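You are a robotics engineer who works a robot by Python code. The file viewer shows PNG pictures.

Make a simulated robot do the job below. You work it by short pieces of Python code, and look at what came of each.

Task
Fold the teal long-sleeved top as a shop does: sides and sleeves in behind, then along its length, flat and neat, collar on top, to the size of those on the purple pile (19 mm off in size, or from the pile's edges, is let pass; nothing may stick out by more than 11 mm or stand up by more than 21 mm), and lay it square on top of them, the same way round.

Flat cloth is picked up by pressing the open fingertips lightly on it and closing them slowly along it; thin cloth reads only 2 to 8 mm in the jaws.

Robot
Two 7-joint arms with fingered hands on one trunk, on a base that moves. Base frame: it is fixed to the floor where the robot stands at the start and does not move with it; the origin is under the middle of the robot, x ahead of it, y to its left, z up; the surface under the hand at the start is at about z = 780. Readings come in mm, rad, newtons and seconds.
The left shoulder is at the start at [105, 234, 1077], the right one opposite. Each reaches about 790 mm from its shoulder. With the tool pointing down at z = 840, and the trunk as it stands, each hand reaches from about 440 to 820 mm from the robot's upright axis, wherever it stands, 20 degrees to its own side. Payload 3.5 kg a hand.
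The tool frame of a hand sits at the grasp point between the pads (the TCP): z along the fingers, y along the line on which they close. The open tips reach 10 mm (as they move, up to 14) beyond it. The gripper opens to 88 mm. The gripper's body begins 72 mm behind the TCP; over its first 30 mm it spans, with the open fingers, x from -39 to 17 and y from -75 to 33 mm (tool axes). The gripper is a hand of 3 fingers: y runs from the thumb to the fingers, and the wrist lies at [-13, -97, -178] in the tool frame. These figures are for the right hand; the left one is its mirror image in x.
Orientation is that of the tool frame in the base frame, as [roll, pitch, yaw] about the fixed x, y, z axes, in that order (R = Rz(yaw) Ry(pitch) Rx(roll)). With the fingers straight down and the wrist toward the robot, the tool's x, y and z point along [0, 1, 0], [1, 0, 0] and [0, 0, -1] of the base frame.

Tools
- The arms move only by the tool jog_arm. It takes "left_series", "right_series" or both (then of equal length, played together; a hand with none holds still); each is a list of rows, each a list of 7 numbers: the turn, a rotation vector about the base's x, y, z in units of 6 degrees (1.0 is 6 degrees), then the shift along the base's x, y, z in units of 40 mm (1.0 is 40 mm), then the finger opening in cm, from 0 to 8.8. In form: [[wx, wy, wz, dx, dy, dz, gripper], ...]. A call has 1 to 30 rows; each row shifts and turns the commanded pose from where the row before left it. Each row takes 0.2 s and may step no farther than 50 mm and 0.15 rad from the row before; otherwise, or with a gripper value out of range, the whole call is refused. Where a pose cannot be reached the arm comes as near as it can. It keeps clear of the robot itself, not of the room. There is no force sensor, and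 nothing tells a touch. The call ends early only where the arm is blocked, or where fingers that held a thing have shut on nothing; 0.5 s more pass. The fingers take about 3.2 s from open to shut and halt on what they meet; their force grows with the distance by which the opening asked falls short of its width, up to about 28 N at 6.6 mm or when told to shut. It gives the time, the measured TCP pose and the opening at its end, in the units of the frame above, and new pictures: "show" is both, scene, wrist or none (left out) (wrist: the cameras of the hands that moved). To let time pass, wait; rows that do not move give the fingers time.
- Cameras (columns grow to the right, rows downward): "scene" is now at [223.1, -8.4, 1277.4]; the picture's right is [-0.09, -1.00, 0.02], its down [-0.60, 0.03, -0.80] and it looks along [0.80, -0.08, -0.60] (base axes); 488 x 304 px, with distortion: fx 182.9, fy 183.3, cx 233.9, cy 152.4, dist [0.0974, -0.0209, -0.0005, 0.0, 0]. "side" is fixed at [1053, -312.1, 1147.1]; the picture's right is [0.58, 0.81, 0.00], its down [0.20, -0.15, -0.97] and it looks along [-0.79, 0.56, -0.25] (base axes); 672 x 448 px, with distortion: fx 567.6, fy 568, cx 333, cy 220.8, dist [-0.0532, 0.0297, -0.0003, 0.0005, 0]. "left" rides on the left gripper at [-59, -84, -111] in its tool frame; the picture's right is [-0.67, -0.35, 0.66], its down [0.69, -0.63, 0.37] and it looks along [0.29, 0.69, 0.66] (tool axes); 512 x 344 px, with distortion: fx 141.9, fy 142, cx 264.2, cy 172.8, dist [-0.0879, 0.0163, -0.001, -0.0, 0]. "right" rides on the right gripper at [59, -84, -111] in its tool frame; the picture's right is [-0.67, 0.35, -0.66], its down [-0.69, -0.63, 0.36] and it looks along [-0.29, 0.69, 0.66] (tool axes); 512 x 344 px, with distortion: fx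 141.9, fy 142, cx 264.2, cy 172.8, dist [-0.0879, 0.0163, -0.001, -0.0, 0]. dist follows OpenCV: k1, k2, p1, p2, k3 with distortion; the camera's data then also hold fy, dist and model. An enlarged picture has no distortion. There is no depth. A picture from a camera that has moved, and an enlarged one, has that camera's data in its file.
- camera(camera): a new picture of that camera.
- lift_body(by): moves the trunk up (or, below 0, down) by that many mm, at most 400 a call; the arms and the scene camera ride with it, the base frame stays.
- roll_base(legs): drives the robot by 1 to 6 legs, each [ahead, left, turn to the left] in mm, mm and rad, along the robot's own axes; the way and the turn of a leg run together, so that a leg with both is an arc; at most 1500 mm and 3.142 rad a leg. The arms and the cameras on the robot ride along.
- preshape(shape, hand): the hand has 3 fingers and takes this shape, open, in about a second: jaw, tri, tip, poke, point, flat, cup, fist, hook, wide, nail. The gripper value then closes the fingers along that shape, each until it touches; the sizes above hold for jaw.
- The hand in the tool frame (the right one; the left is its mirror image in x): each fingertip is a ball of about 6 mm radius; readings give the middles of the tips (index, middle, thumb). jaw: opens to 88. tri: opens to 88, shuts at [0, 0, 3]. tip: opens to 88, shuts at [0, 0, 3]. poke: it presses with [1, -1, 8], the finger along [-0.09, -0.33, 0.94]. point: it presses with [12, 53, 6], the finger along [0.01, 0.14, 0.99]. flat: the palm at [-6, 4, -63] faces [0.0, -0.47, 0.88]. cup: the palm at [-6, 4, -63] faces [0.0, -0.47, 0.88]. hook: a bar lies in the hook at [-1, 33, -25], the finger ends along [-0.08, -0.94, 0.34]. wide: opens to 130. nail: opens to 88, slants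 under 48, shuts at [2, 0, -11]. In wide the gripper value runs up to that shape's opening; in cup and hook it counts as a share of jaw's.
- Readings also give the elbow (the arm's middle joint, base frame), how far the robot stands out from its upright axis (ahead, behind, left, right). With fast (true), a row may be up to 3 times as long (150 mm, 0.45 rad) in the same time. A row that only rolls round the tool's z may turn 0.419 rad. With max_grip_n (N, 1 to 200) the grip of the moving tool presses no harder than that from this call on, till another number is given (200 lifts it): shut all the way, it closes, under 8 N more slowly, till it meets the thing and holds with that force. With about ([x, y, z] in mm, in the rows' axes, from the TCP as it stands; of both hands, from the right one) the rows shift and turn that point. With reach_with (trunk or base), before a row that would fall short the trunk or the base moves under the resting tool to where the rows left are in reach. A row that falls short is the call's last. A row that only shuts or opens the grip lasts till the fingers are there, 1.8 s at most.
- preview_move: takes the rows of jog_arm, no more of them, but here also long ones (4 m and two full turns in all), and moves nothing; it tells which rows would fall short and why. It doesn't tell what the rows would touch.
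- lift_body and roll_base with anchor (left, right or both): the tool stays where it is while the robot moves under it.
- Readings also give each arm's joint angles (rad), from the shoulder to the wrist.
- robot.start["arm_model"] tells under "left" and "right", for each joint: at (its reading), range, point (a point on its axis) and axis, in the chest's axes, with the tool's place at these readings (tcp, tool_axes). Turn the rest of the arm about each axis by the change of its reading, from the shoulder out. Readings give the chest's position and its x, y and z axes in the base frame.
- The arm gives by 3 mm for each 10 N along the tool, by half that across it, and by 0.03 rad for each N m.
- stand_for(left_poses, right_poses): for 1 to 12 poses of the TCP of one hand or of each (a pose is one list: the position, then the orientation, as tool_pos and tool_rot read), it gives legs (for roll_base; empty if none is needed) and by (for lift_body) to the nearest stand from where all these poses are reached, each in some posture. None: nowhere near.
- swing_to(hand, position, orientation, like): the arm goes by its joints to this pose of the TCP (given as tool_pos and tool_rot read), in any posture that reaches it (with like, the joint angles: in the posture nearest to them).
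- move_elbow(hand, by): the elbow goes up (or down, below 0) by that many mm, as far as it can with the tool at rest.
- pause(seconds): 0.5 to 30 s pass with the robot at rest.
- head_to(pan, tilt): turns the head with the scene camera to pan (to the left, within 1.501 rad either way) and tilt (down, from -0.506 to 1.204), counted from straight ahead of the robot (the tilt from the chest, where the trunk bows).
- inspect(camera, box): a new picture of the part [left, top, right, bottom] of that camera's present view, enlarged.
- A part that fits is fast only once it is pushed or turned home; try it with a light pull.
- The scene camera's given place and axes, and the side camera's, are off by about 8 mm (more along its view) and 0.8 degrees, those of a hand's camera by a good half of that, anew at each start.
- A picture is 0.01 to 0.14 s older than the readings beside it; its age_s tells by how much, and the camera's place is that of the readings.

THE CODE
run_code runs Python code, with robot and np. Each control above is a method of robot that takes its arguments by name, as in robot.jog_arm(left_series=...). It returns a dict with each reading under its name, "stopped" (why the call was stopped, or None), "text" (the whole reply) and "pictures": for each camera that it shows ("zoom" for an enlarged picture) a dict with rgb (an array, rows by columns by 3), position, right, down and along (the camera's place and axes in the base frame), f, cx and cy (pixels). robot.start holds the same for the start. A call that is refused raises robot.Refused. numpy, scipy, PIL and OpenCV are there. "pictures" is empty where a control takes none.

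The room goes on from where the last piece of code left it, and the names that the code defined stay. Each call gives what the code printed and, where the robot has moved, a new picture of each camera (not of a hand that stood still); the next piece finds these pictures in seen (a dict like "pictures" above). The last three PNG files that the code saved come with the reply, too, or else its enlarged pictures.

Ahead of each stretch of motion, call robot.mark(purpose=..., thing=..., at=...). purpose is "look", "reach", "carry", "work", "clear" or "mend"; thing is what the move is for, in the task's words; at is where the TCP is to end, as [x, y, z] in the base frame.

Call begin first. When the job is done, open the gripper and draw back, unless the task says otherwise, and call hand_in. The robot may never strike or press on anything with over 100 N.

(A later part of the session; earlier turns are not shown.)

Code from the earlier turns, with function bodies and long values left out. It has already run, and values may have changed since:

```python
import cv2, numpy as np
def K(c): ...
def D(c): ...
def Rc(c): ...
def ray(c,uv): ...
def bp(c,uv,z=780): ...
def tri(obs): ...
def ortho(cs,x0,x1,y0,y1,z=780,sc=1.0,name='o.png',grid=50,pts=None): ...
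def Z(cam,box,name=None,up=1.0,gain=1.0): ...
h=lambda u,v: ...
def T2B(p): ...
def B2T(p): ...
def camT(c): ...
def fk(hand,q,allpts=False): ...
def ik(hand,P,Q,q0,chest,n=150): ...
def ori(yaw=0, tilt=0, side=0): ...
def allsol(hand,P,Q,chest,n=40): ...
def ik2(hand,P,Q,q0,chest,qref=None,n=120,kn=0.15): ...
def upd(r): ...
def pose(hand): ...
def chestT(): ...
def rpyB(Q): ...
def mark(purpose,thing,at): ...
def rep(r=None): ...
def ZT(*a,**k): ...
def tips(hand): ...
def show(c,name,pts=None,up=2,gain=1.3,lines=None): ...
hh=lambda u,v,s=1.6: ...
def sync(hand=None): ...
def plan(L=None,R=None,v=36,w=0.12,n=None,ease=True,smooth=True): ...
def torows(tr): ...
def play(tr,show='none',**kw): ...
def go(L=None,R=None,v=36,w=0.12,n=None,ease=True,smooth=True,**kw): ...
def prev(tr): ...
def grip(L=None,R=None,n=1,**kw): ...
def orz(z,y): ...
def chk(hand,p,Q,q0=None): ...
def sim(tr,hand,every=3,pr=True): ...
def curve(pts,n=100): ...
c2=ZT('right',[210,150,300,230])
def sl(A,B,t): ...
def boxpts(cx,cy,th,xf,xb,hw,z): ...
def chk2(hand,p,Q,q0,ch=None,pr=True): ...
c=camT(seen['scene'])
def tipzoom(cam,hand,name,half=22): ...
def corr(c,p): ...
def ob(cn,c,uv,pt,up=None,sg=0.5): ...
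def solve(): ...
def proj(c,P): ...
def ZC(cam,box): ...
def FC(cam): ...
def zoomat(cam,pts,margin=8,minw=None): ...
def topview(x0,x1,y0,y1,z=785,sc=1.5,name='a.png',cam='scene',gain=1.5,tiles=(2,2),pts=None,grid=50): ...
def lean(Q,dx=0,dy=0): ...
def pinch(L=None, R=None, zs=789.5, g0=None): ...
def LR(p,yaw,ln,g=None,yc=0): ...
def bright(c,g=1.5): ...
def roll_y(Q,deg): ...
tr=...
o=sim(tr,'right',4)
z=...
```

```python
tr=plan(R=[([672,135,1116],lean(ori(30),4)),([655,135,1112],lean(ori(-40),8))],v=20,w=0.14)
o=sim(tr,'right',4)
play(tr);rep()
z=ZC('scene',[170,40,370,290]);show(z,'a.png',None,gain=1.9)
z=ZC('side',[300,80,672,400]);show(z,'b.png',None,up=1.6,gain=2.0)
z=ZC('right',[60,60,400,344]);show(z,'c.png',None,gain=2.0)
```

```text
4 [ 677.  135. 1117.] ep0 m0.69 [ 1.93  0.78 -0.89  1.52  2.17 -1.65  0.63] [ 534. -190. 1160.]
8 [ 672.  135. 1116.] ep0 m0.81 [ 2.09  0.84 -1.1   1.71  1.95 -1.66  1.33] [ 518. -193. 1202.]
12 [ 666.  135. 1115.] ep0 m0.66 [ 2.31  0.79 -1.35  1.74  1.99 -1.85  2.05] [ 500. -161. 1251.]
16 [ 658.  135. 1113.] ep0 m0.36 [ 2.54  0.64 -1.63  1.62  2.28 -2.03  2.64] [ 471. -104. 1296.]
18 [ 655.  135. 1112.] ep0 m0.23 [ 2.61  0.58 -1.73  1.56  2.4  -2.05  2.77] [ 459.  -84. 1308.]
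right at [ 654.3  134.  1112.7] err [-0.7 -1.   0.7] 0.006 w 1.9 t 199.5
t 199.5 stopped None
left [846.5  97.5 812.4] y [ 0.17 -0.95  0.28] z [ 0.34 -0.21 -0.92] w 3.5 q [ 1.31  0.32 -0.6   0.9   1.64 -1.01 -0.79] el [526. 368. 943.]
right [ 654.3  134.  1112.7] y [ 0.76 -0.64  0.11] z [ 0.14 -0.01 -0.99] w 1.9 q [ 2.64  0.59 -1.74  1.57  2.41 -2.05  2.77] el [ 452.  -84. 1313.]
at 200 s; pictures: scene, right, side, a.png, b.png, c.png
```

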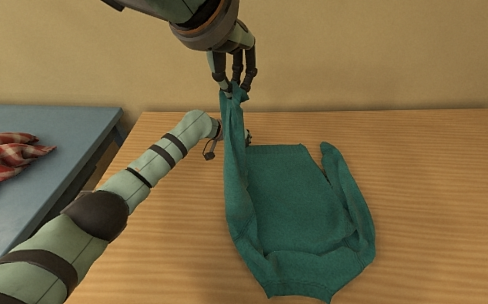

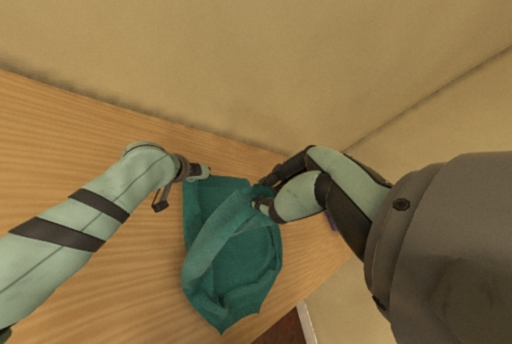

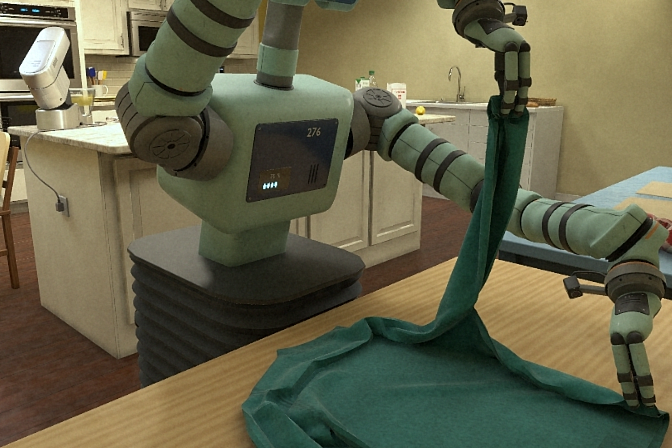

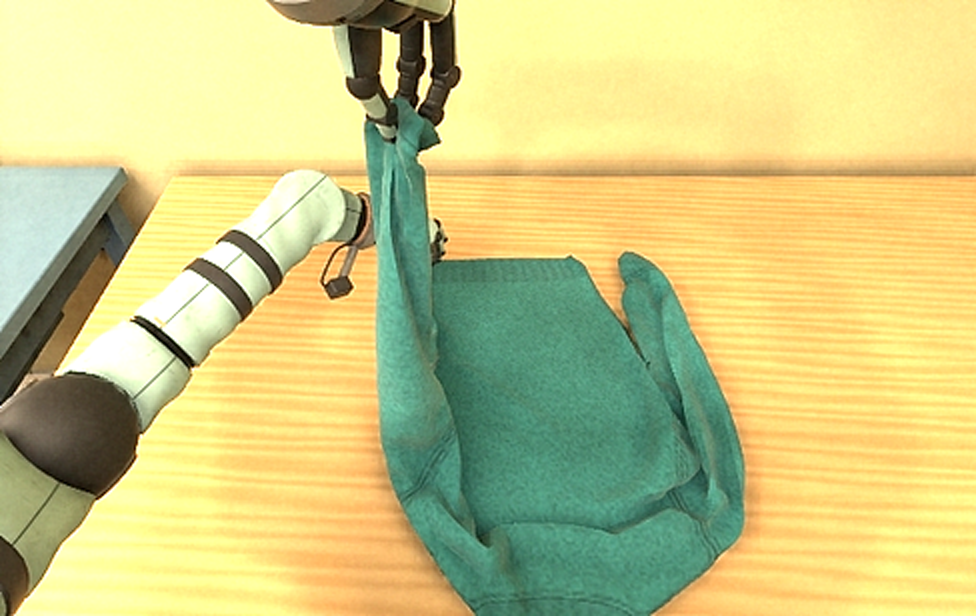

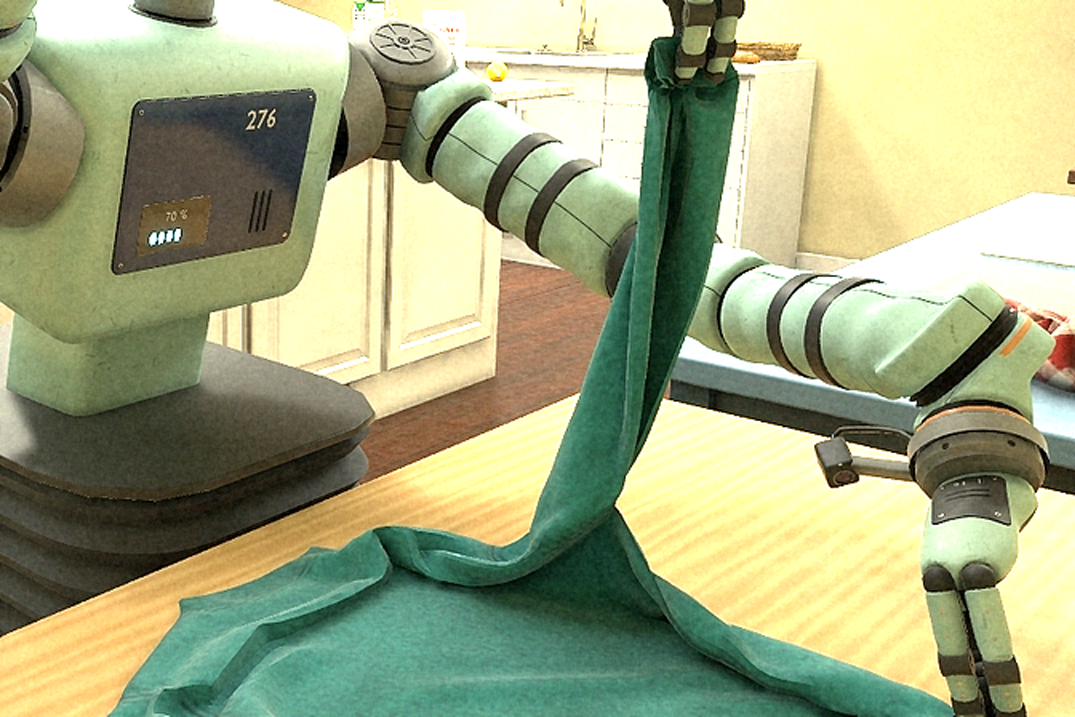

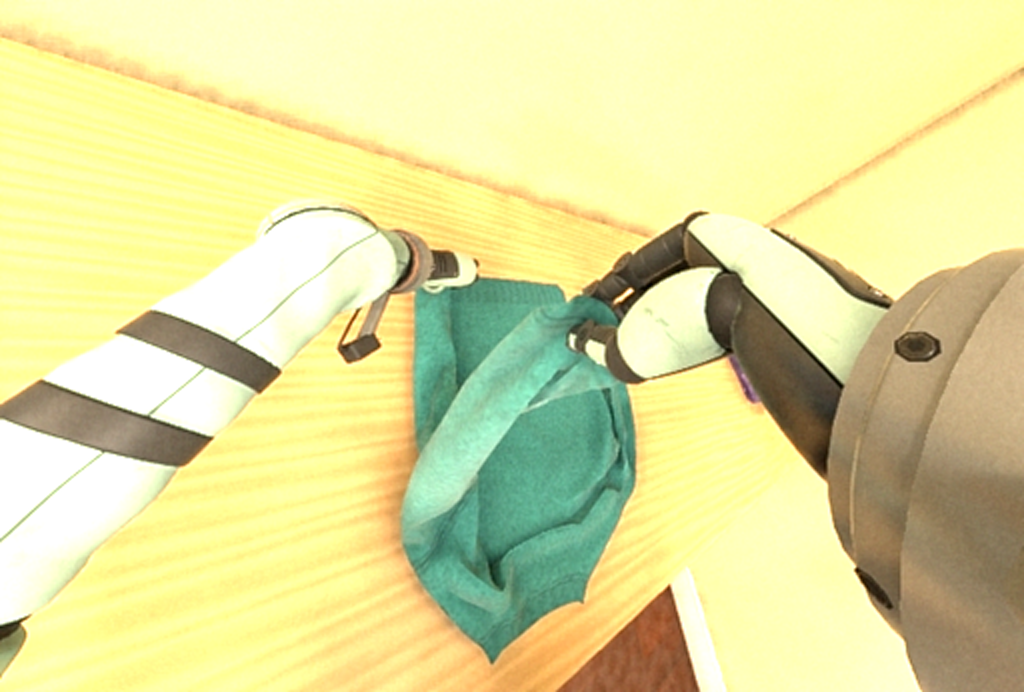

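```python
s1=ZC('scene',[205,180,305,290]);show(s1,'a.png',None,gain=2.0)
s2=ZC('side',[350,240,550,380]);show(s2,'b.png',None,up=1.6,gain=2.4)
s3=ZC('right',[165,215,275,335]);show(s3,'c.png',None,gain=1.8)
```

```text
at 200 s; pictures: a.png, b.png, c.png
```

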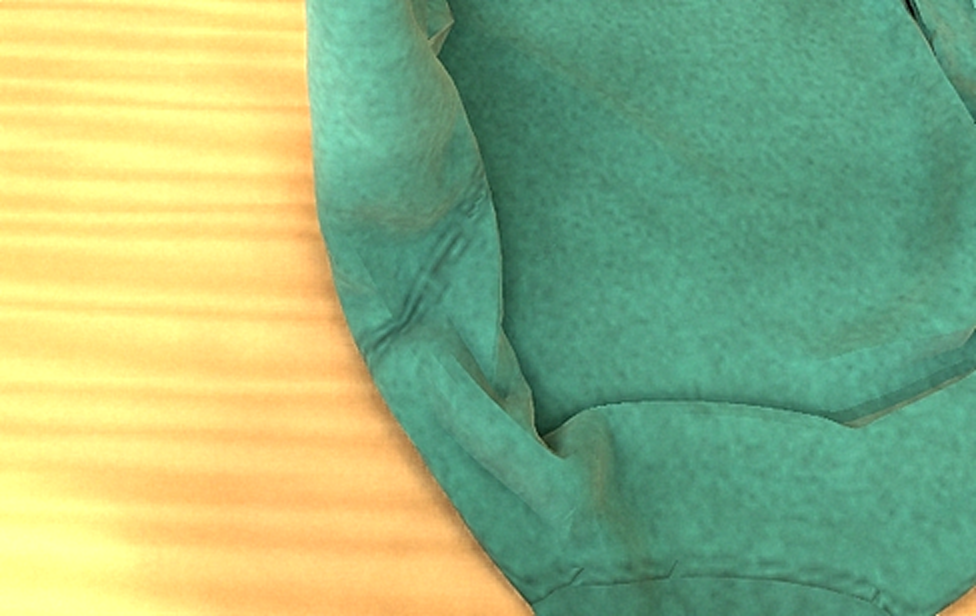

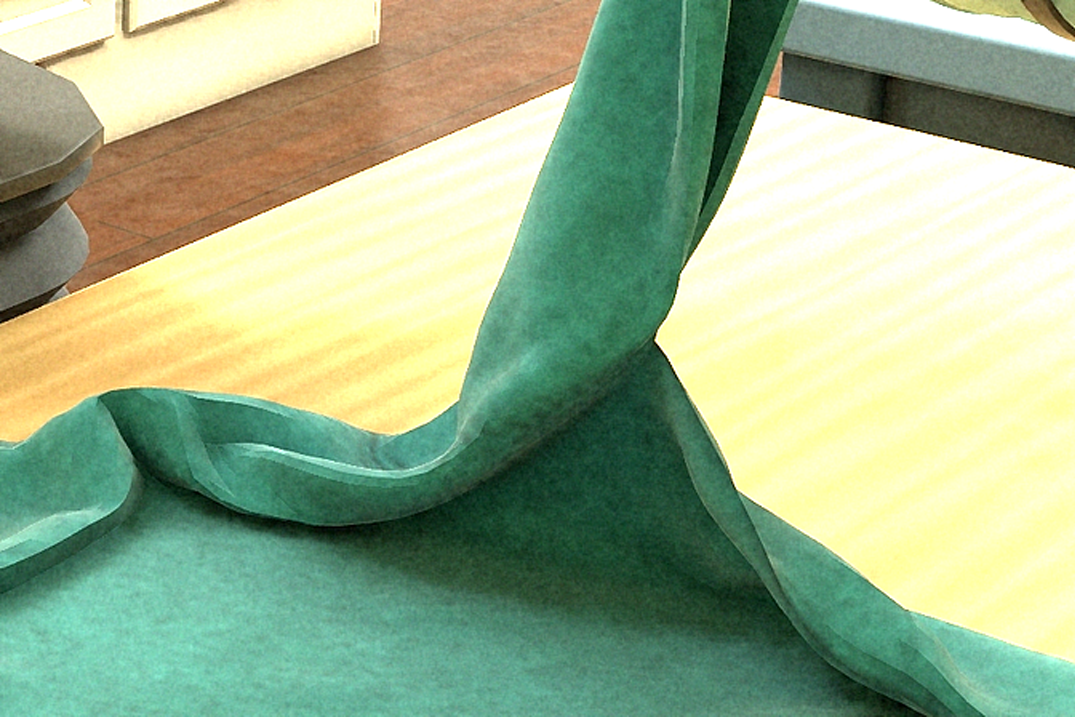

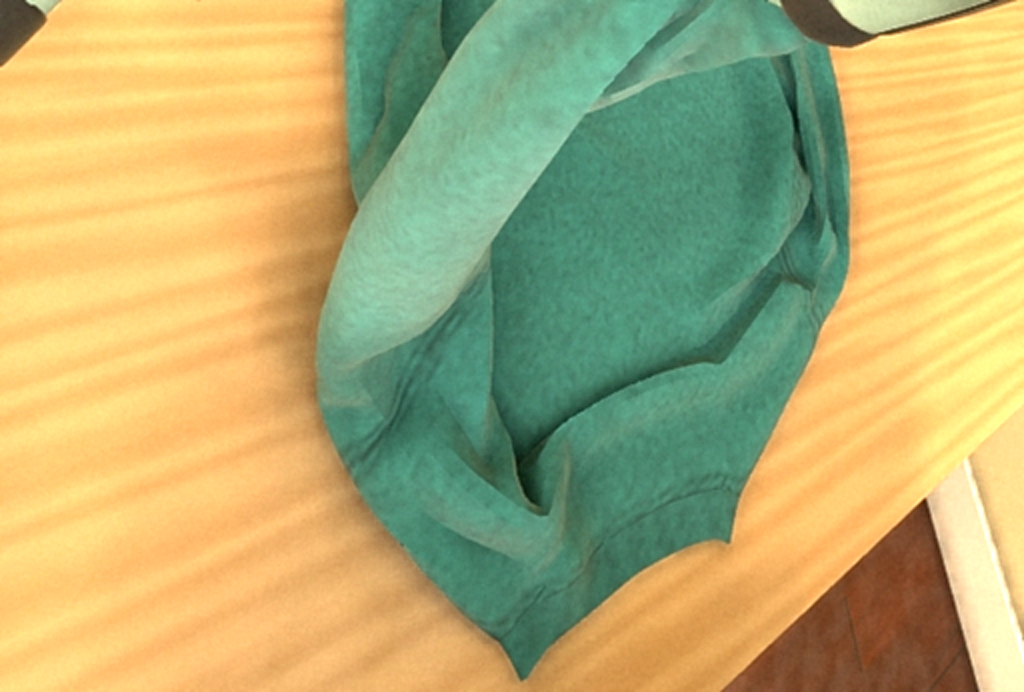

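```python
mark('work','teal top (left sleeve)',[620,-178,895])
tr=plan(L=[([848,95,810],None),([849,91,808],None),([850,88,806],None),([850,86,804],None)],
        R=[([645,60,1105],lean(ori(15),4)),([635,-45,1058],ori(60)),([624,-135,975],ori(82)),([620,-178,895],ori(85))],v=20,w=0.14)
o=sim(tr,'right',4);o2=sim(tr,'left',30)
if max(a[1] for a in o+o2)<2:
    play(tr);rep()
    topview(400,920,-270,230,z=792,sc=2.0,tiles=(2,2))
    z=ZC('side',[260,230,672,448]);show(z,'b.png',None,up=1.6,gain=2.0)
    z=ZC('right',[90,60,340,260]);show(z,'c.png',None,gain=2.0)
```

```text
4 [ 651.  106. 1110.] ep0 m0.53 [ 2.44  0.83 -1.51  1.81  2.12 -1.92  2.36] [ 477. -165. 1280.]
8 [ 645.   56. 1104.] ep0 m0.53 [ 2.13  1.11 -1.19  1.98  1.99 -1.7   1.63] [ 477. -259. 1217.]
12 [ 638.  -18. 1073.] ep0 m0.53 [ 1.76  1.35 -0.93  1.99  2.2  -1.47  0.71] [ 440. -333. 1155.]
16 [ 630.  -85. 1028.] ep0 m0.39 [ 1.47  1.47 -0.79  1.91  2.47 -1.47  0.06] [ 405. -366. 1123.]
20 [ 624. -139.  969.] ep0 m0.25 [ 1.22  1.53 -0.72  1.84  2.61 -1.51 -0.38] [ 380. -383. 1099.]
24 [ 620. -175.  903.] ep0 m0.29 [ 0.99  1.53 -0.68  1.8   2.57 -1.45 -0.63] [ 363. -392. 1076.]
25 [ 620. -178.  895.] ep0 m0.30 [ 0.97  1.53 -0.68  1.8   2.57 -1.45 -0.65] [ 362. -393. 1072.]
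25 [850.  86. 804.] ep0 m0.68 [ 1.34  0.27 -0.62  0.77  1.68 -0.97 -0.88] [530. 350. 950.]
left at [849.1  84.7 804.4] err [-0.9 -1.3  0.4] 0.003 w 3.5 t 205.9
right at [ 619.3 -178.8  895.5] err [-0.7 -0.8  0.5] 0.004 w 1.1 t 205.9
t 205.9 stopped None
left [849.1  84.7 804.4] y [ 0.17 -0.95  0.28] z [ 0.34 -0.21 -0.92] w 3.5 q [ 1.32  0.28 -0.59  0.82  1.64 -0.99 -0.84] el [527. 353. 946.]
right [ 619.3 -178.8  895.5] y [ 0.09  1.   -0.  ] z [-0. -0. -1.] w 1.1 q [ 0.98  1.55 -0.7   1.82  2.57 -1.42 -0.66] el [ 357. -393. 1080.]
at 206 s; pictures: scene, right, left, side, a.png, b.png, c.png
```

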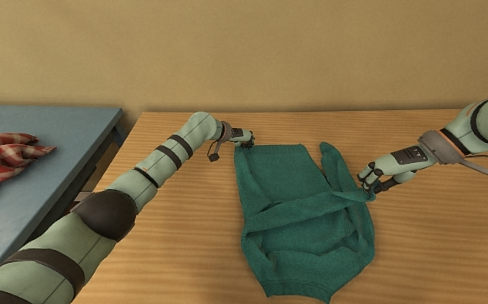

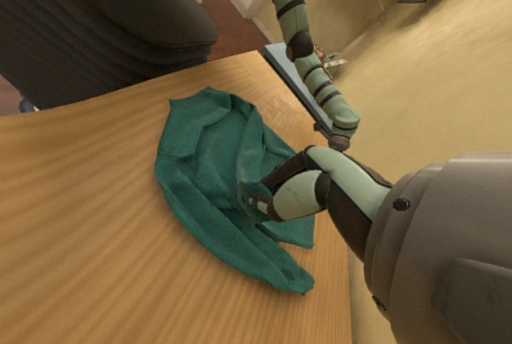

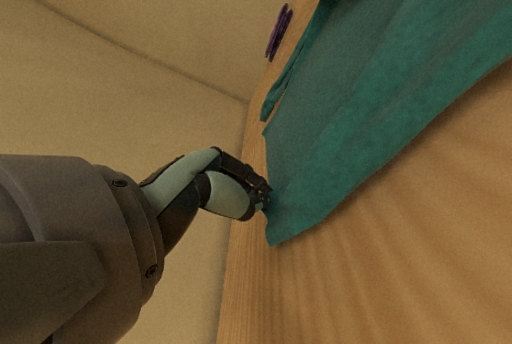

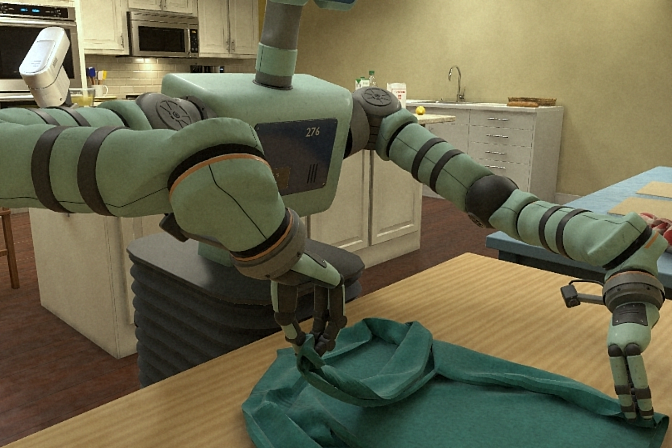

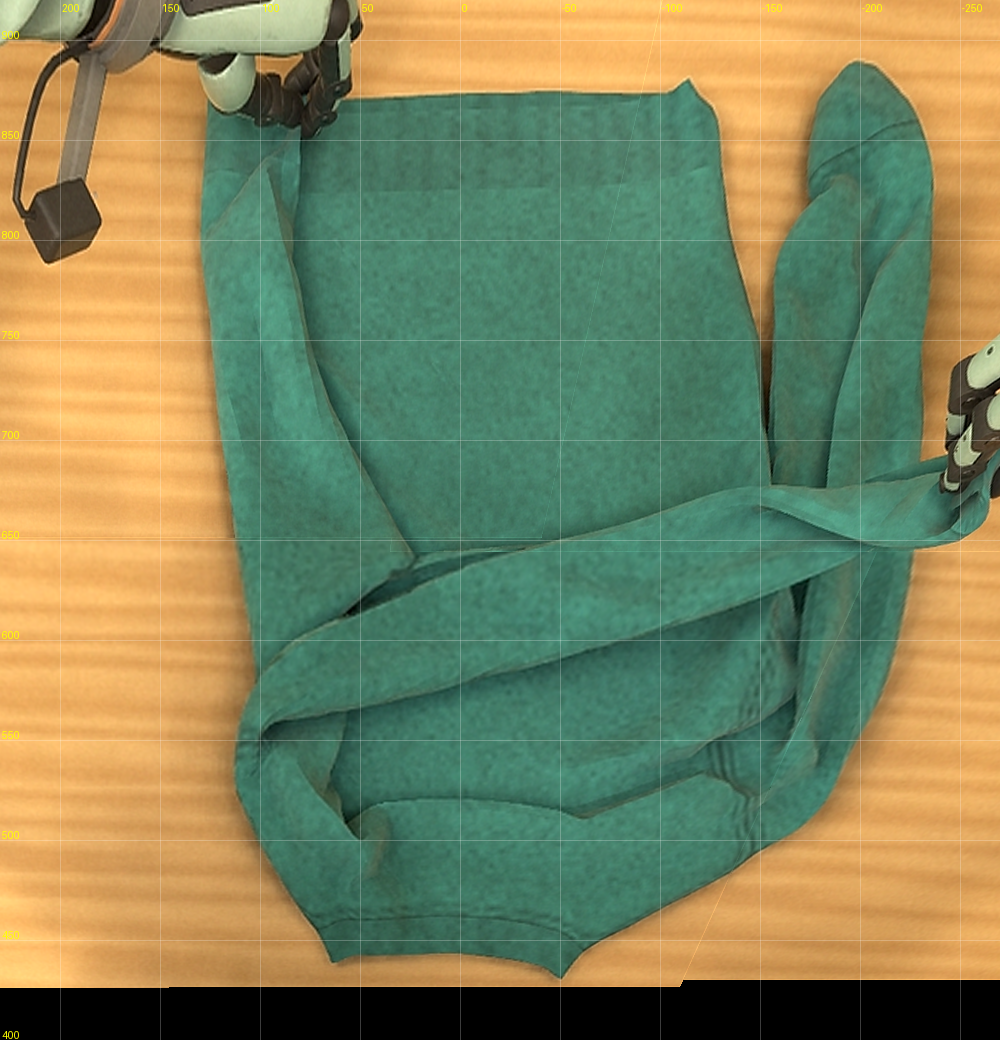

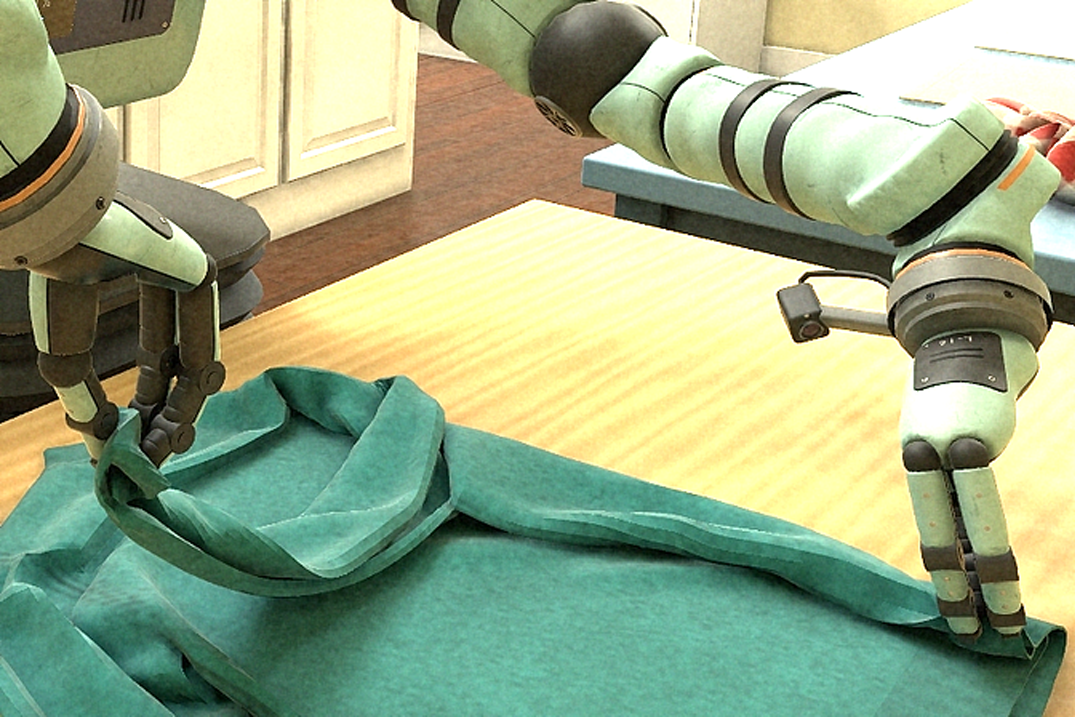

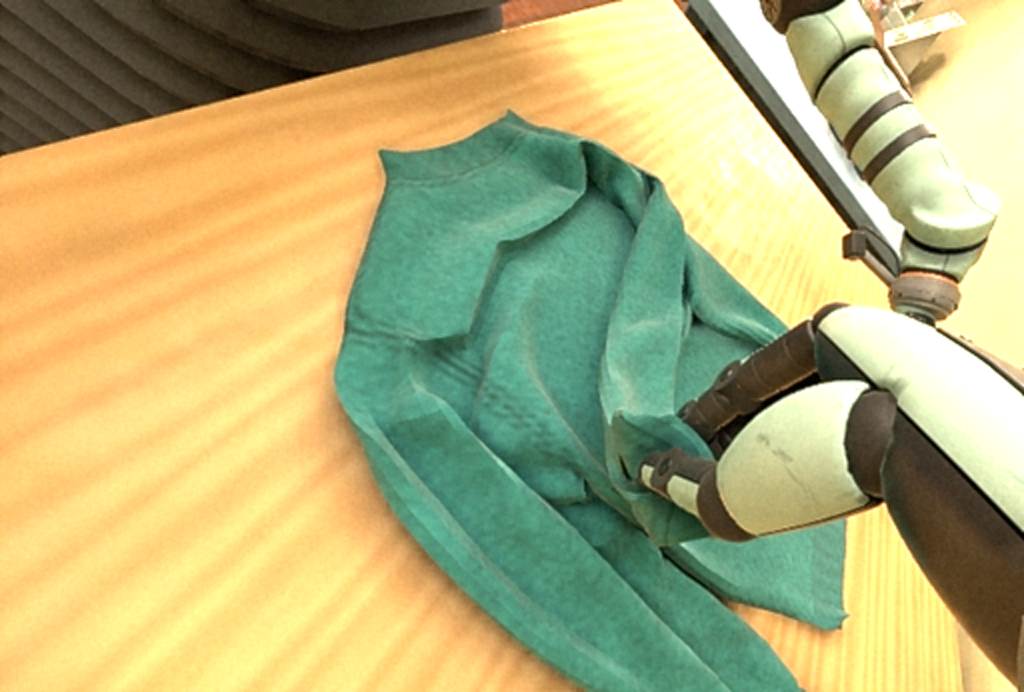

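```python
go(L=[([851,81,797],None)],n=3,ease=False)
mark('clear','teal top (left hem corner)',[840,100,850])
grip(L=1.8)
mark('reach','teal top (left shoulder)',[590,130,880])
go(L=[([848,84,835],None,2.2),([740,140,885],lean(ori(-80),8),3.0),([600,150,890],ori(-80),3.6)],v=[12,30,30]);rep()
topview(400,920,-270,230,z=792,sc=2.0,tiles=(2,2))
l1=ZC('left',[230,40,512,240]);show(l1,'b.png',None,gain=2.0)
s2=ZC('side',[320,280,560,420]);show(s2,'c.png',None,up=1.6,gain=2.2)
```

```text
left at [850.4  79.7 797.5] err [-0.6 -1.3  0.5] 0.003 w 3.5 t 207.0
grip {'left_series': 18.4} None t 208.4
left at [599.8 149.  890.5] err [-0.2 -1.   0.5] 0.004 w 34.0 t 212.1
t 212.1 stopped None
left [599.8 149.  890.5] y [ 0.17 -0.98 -0.  ] z [-0.  0. -1.] w 34.0 q [ 1.27  0.83 -0.81  2.02  1.84 -1.46  0.37] el [503. 508. 990.]
right [ 619.3 -178.6  895.6] y [ 0.09  1.   -0.  ] z [-0. -0. -1.] w 1.1 q [ 0.98  1.55 -0.7   1.81  2.57 -1.42 -0.66] el [ 357. -393. 1080.]
at 212 s; pictures: scene, left, side, a.png, b.png, c.png
```

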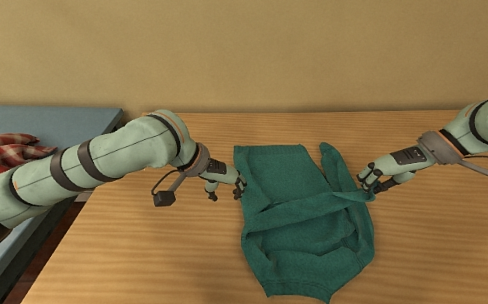

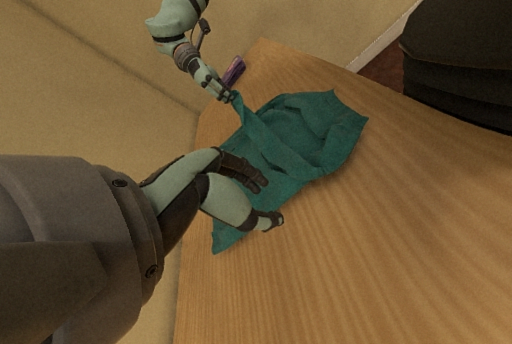

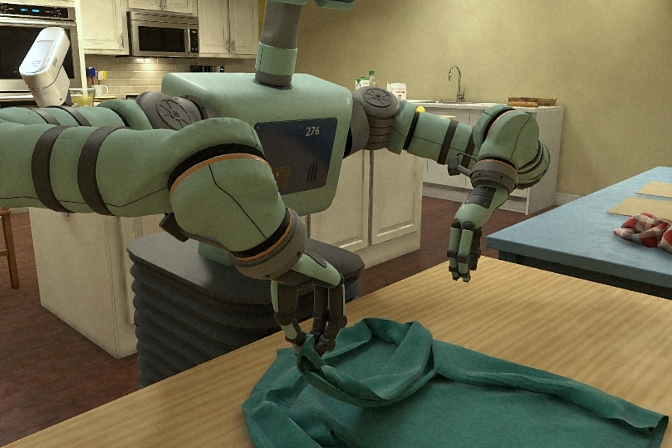

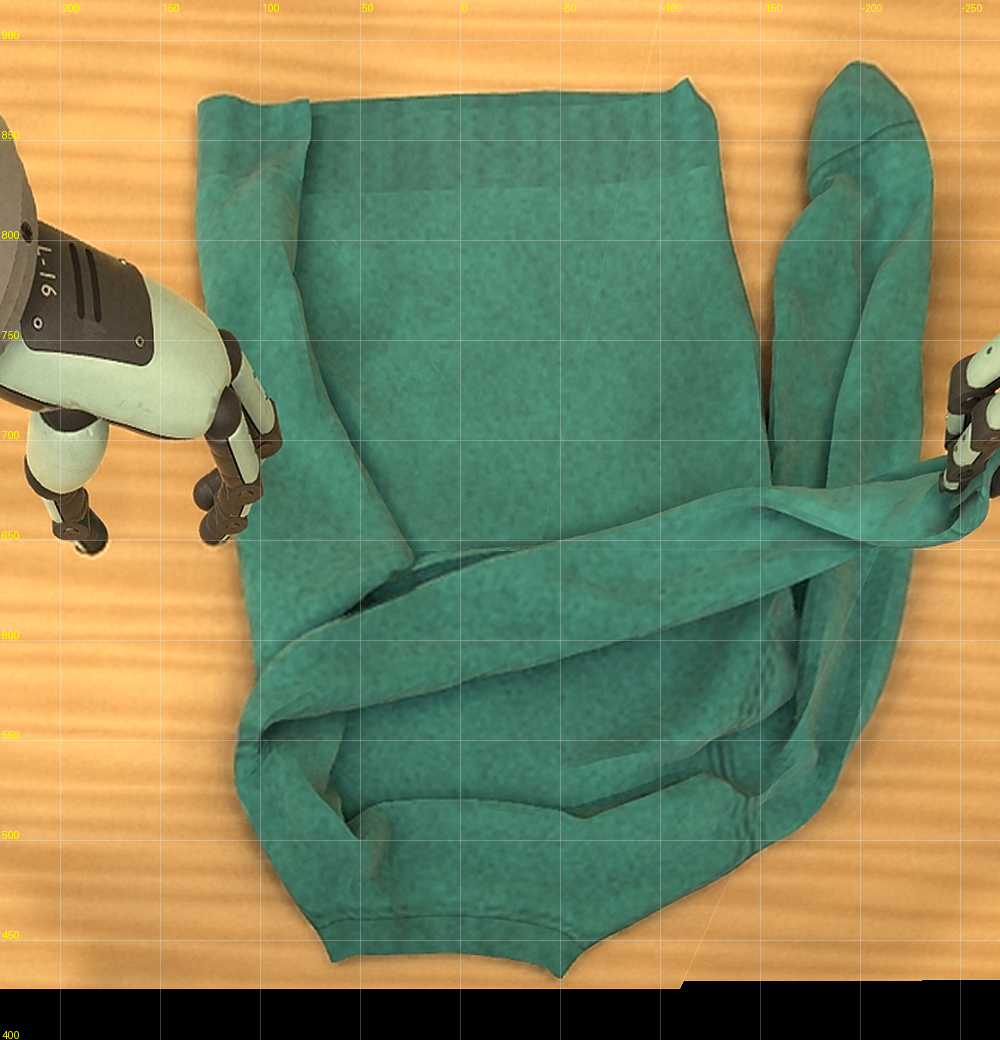

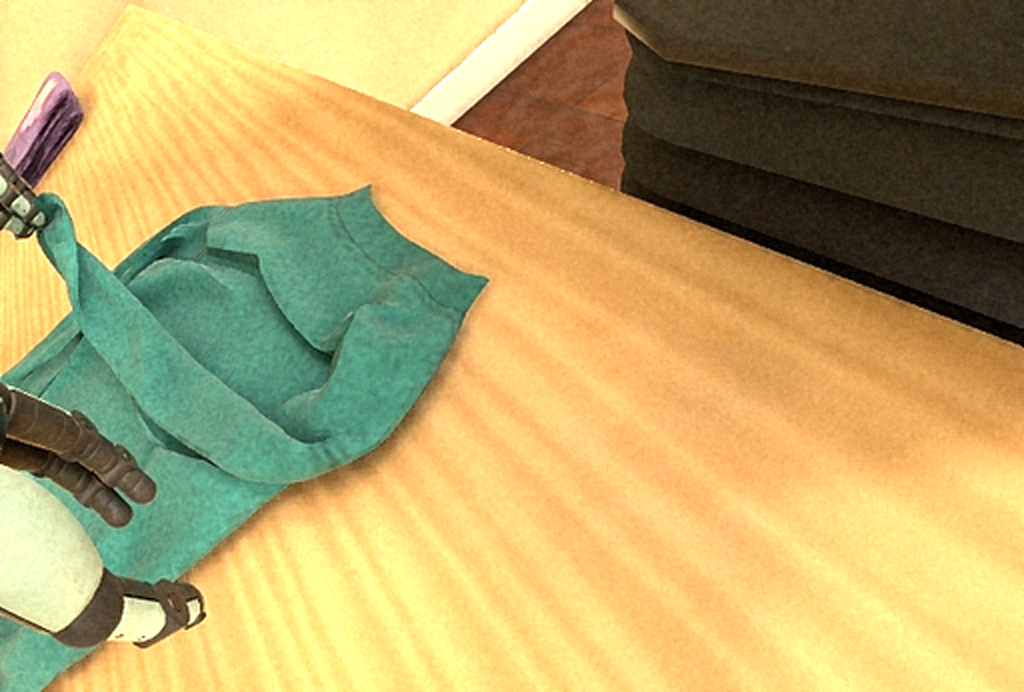

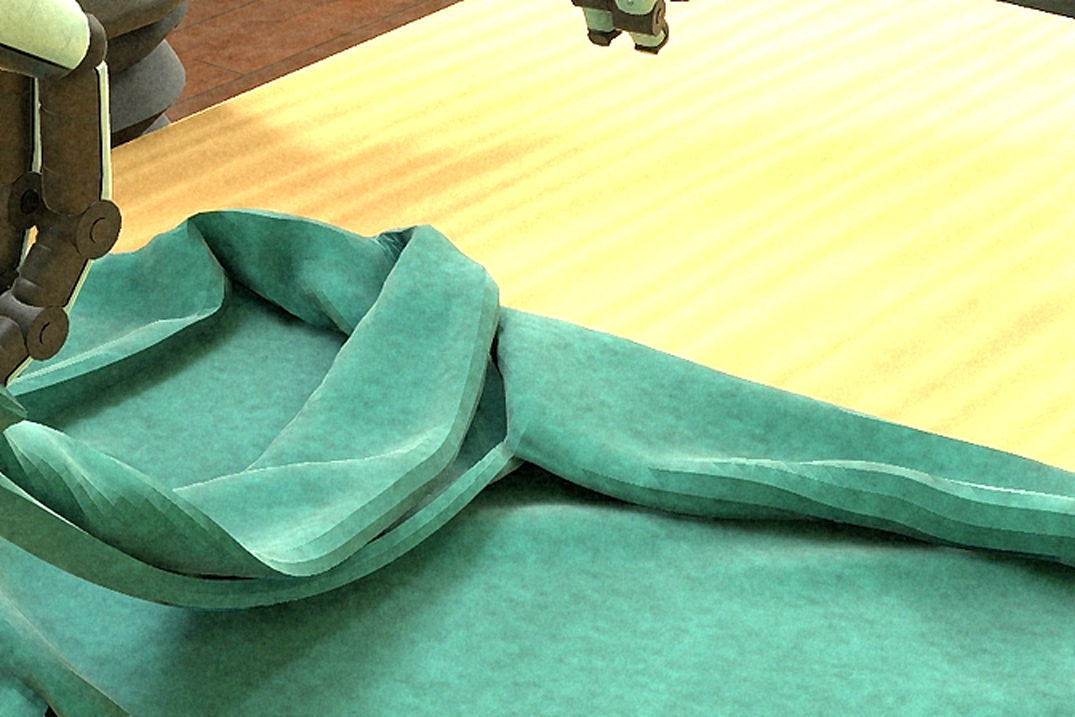

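```python
l2=ZC('left',[255,130,345,195]);show(l2,'b.png',None,gain=2.2)
s1=ZC('scene',[225,200,305,265]);show(s1,'a.png',None,gain=2.0)
s3=ZC('side',[360,305,472,385]);show(s3,'c.png',None,up=1.6,gain=2.4)
```

```text
at 212 s; pictures: b.png, a.png, c.png
```

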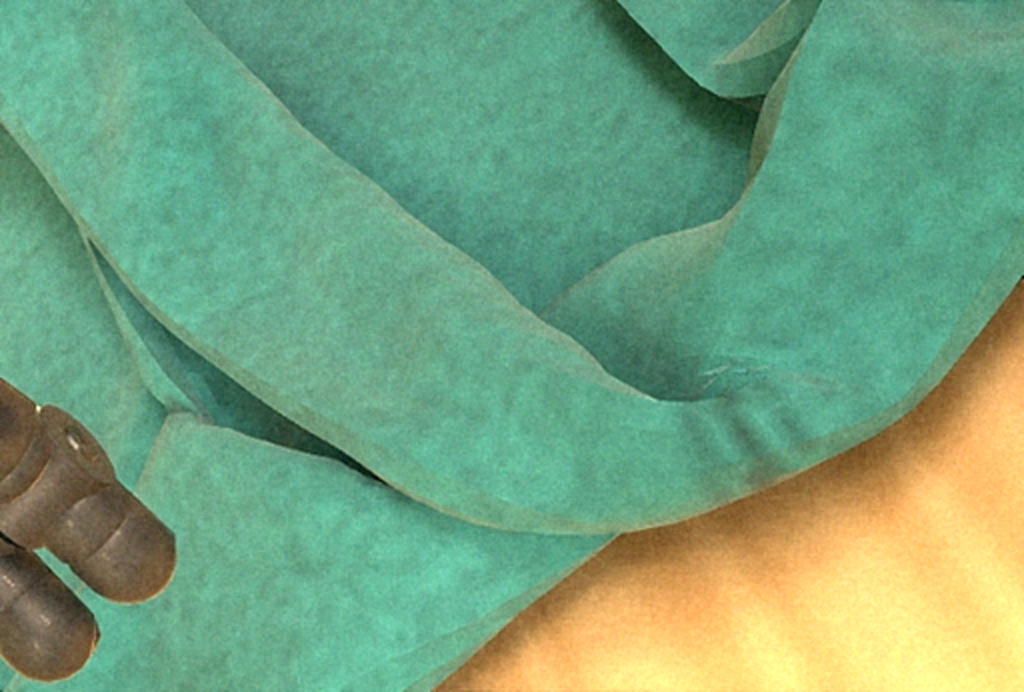

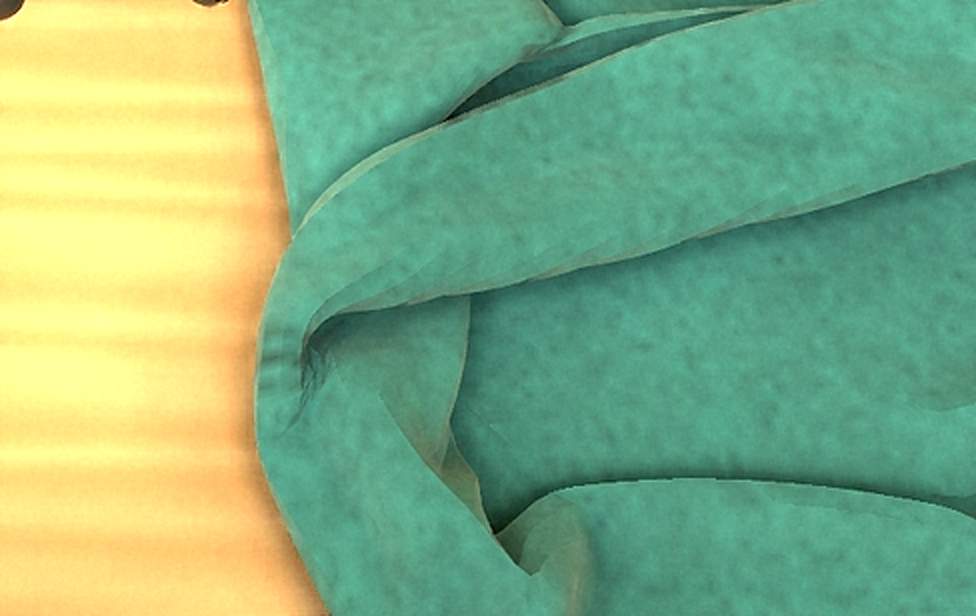

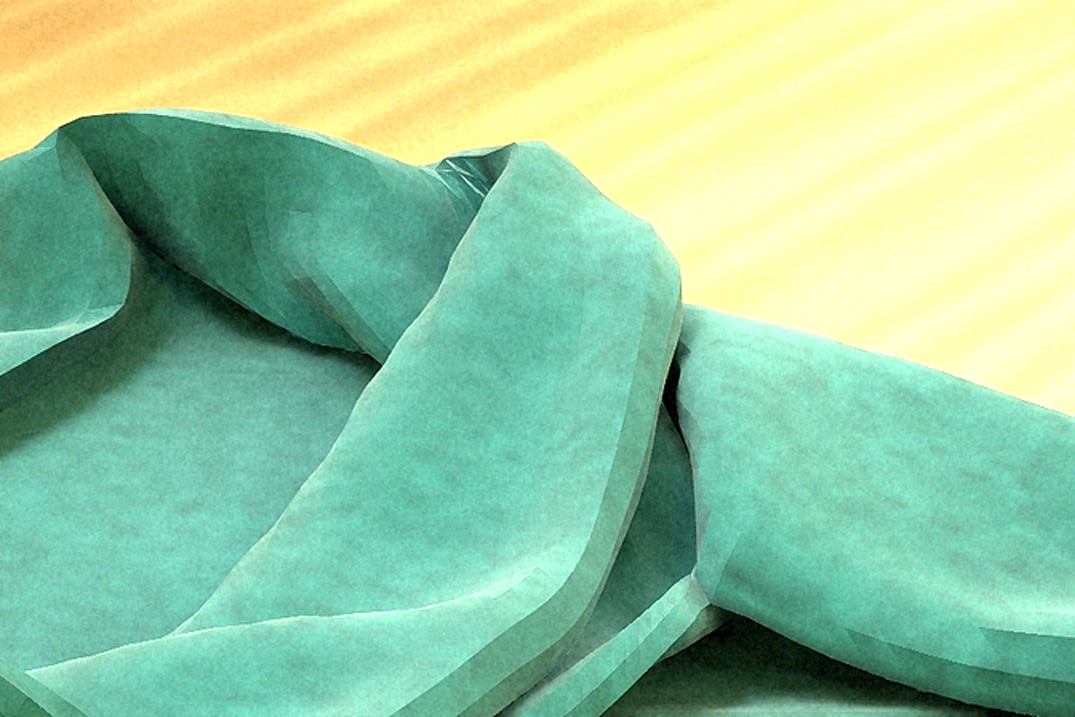

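```python
def match(cA,uvs,cB,crv,upB=2):
    cs=curve(crv,200);out=[]
    for uv in uvs:
        res=[tri([(cA,h(*uv)),(cB,hh(s_[0],s_[1],upB))]) for s_ in cs]
        i=int(np.argmin([x[1][0] for x in res]));print(uv,cs[i].round(),res[i][0].round(1),round(res[i][1][0],1));out.append(res[i][0])
    return np.array(out)
print('top edge');match(l2,[(770,485),(680,520),(610,534),(500,527),(400,490),(300,425),(150,310)],s1,[(255,430),(258,340),(272,280),(292,240),(330,188),(385,147),(445,122),(580,70),(750,12)])
print('crease');match(l2,[(660,400),(600,365),(500,280),(380,185)],s1,[(305,345),(335,315),(470,293),(600,265),(800,215)])
print('armpit',tri([(l2,h(175,410)),(s1,h(562,33)),(s3,hh(700,580))]))
print('flap edge',tri([(l2,h(385,483)),(s1,h(445,120))]),tri([(l2,h(620,535)),(s1,h(291,238))]))
print('shoulder pleat',tri([(l2,h(790,55)),(s1,h(497,533)),(s3,hh(60,130))]))
```

```text
top edge
(770, 485) [257. 369.] [544.8 111.8 793.9] 0.2
(680, 520) [265. 312.] [558.4 109.5 795.2] 0.0
(610, 534) [277. 270.] [568.3 106.1 797. ] 0.1
(500, 527) [315. 209.] [582.7  96.  800.6] 0.0
(400, 490) [367. 160.] [593.8  81.9 805.5] 0.2
(300, 425) [461. 116.] [606.7  55.7 804.5] 0.1
(150, 310) [661.  42.] [632.5  -4.  796.9] 0.0
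crease
(660, 400) [320. 330.] [549.7  96.6 806.2] 0.0
(600, 365) [365. 310.] [554.4  85.2 806.6] 0.1
(500, 280) [491. 289.] [562.6  52.3 799.2] 0.0
(380, 185) [653. 252.] [574.7   7.9 793.3] 0.1
armpit (array([634.35,  24.46, 797.81]), [1.2236373344487996, 0.842625409189817, 0.8361548467820263])
flap edge (array([610.41,  58.34, 781.93]), [5.741256655919504, 5.741256655919189]) (array([571.74, 104.08, 796.61]), [4.916931968097956, 4.916931968097783])
shoulder pleat (array([500.23,  56.86, 811.58]), [6.037924450494274, 3.632172298182928, 9.262945914199479])
at 212 s; pictures: none, as the robot has not moved
```

```python
QS=lean(ori(-80),0,-13)
mark('reach','teal top (left shoulder)',[535,102,795])
tr=plan(L=[([540,108,835],QS,2.7),([535,103,795],None,2.7)],v=[22,10])
o=sim(tr,'left',4);play(tr);print(tips('left'))
zl=zoomat('left',tips('left'),55);show(zl,'b.png',None,gain=1.9)
z=zoomat('scene',tips('left'),25);show(z,'c.png',None,gain=1.9)
```

```text
4 [546. 113. 847.] ep0 m0.34 [ 1.03  0.75 -0.81  2.17  1.55 -1.28  0.38] [471. 505. 922.]
8 [535. 103. 805.] ep0 m0.36 [ 0.89  0.7  -0.83  2.15  1.41 -1.19  0.27] [443. 502. 884.]
10 [535. 103. 795.] ep0 m0.37 [ 0.87  0.69 -0.84  2.14  1.39 -1.18  0.24] [438. 502. 879.]
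left at [534.7 101.8 795.9] err [-0.3 -1.2  0.9] 0.003 w 27.0 t 214.4
[[532.85  80.5  796.86]
 [547.01  85.01 797.03]
 [531.   121.09 789.86]]
at 214 s; pictures: scene, left, side, b.png, c.png
```

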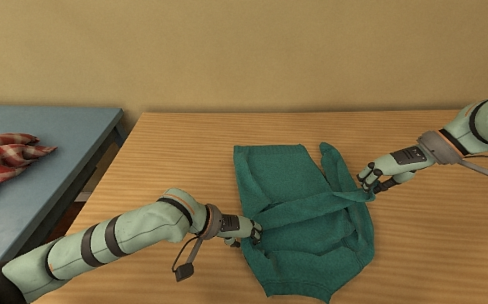

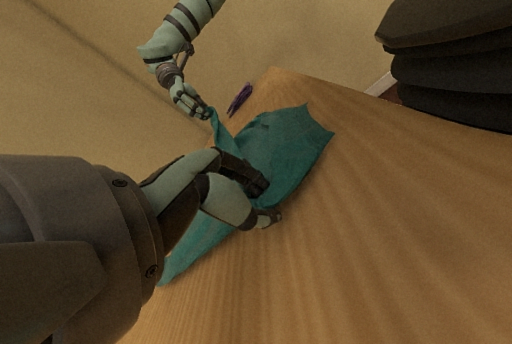

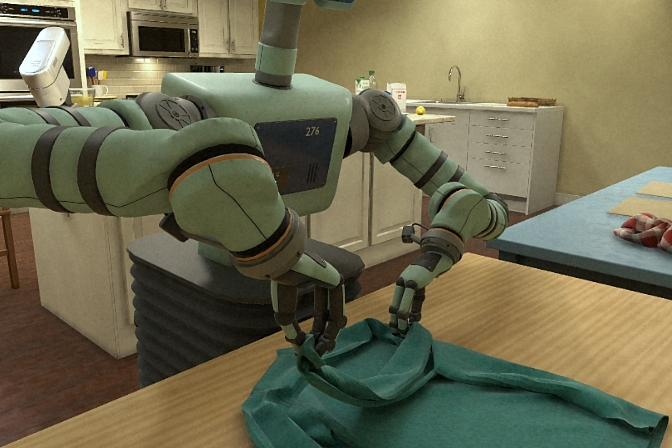

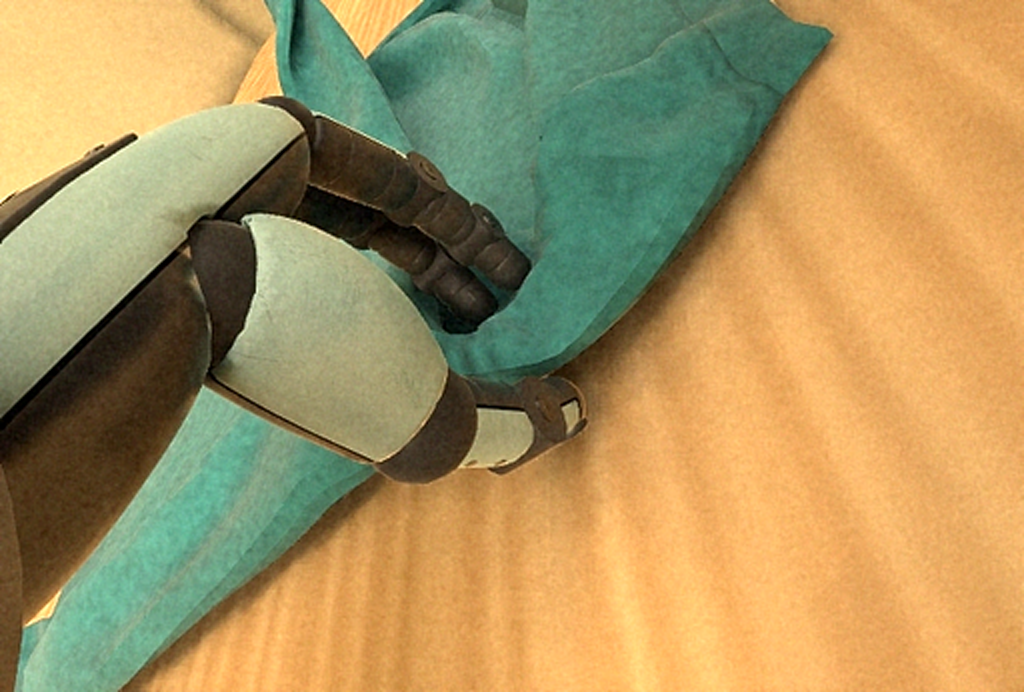

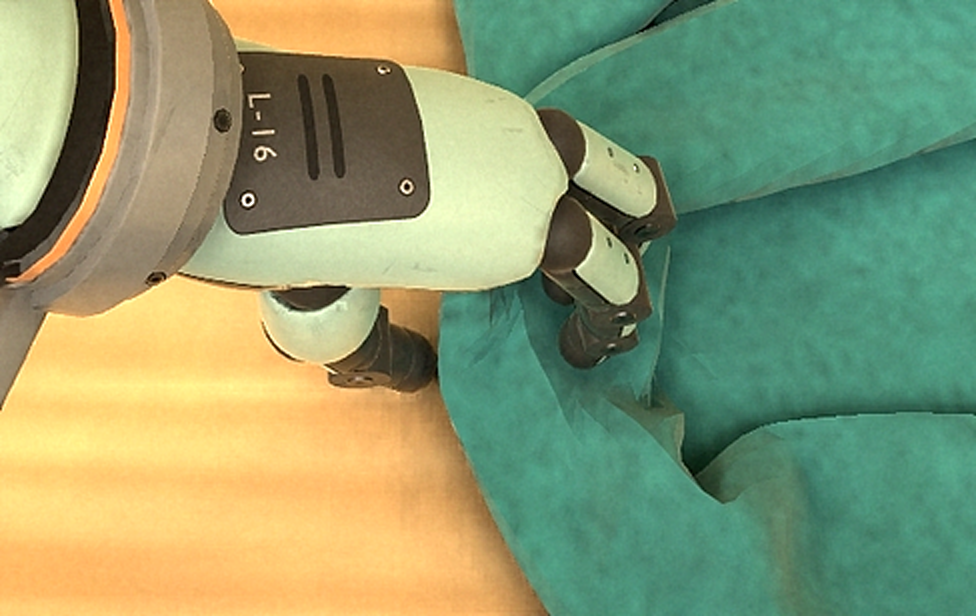

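```python
import inspect as _i
rep()
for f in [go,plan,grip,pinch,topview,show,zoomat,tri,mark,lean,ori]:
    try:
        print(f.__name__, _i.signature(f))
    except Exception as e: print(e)
c=FC('scene'); show(c,'a.png',[],up=2)
c2=FC('side'); show(c2,'b.png',[],up=1.6)
topview(400,920,-280,280,z=785,sc=2,name='c.png')
```

```text
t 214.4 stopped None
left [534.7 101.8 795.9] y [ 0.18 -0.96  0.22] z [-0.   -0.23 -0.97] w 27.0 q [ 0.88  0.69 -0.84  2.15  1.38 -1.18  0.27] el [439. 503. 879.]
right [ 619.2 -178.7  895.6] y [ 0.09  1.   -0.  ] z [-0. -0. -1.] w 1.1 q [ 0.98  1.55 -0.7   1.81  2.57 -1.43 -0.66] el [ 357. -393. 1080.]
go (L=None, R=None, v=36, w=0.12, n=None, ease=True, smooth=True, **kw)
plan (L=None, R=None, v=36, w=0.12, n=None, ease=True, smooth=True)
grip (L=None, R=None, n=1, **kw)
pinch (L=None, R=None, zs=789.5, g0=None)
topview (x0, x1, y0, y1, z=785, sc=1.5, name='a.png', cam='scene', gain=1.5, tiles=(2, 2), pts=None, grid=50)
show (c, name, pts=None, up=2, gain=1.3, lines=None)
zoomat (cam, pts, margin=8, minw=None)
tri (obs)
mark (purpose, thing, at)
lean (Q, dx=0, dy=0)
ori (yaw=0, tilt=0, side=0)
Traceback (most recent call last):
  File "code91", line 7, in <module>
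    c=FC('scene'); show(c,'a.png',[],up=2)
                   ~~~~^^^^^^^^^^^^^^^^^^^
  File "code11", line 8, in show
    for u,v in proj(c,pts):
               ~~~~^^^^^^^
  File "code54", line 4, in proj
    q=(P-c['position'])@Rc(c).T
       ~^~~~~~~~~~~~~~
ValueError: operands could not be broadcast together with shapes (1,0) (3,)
at 214 s; pictures: none, as the robot has not moved
```

```python
c=FC('scene'); show(c,'a.png',None,up=2)
c2=FC('side'); show(c2,'b.png',None,up=1.6)
topview(400,920,-280,280,z=785,sc=2,name='c.png')
```

```text
at 214 s; pictures: a.png, b.png, c.png
```

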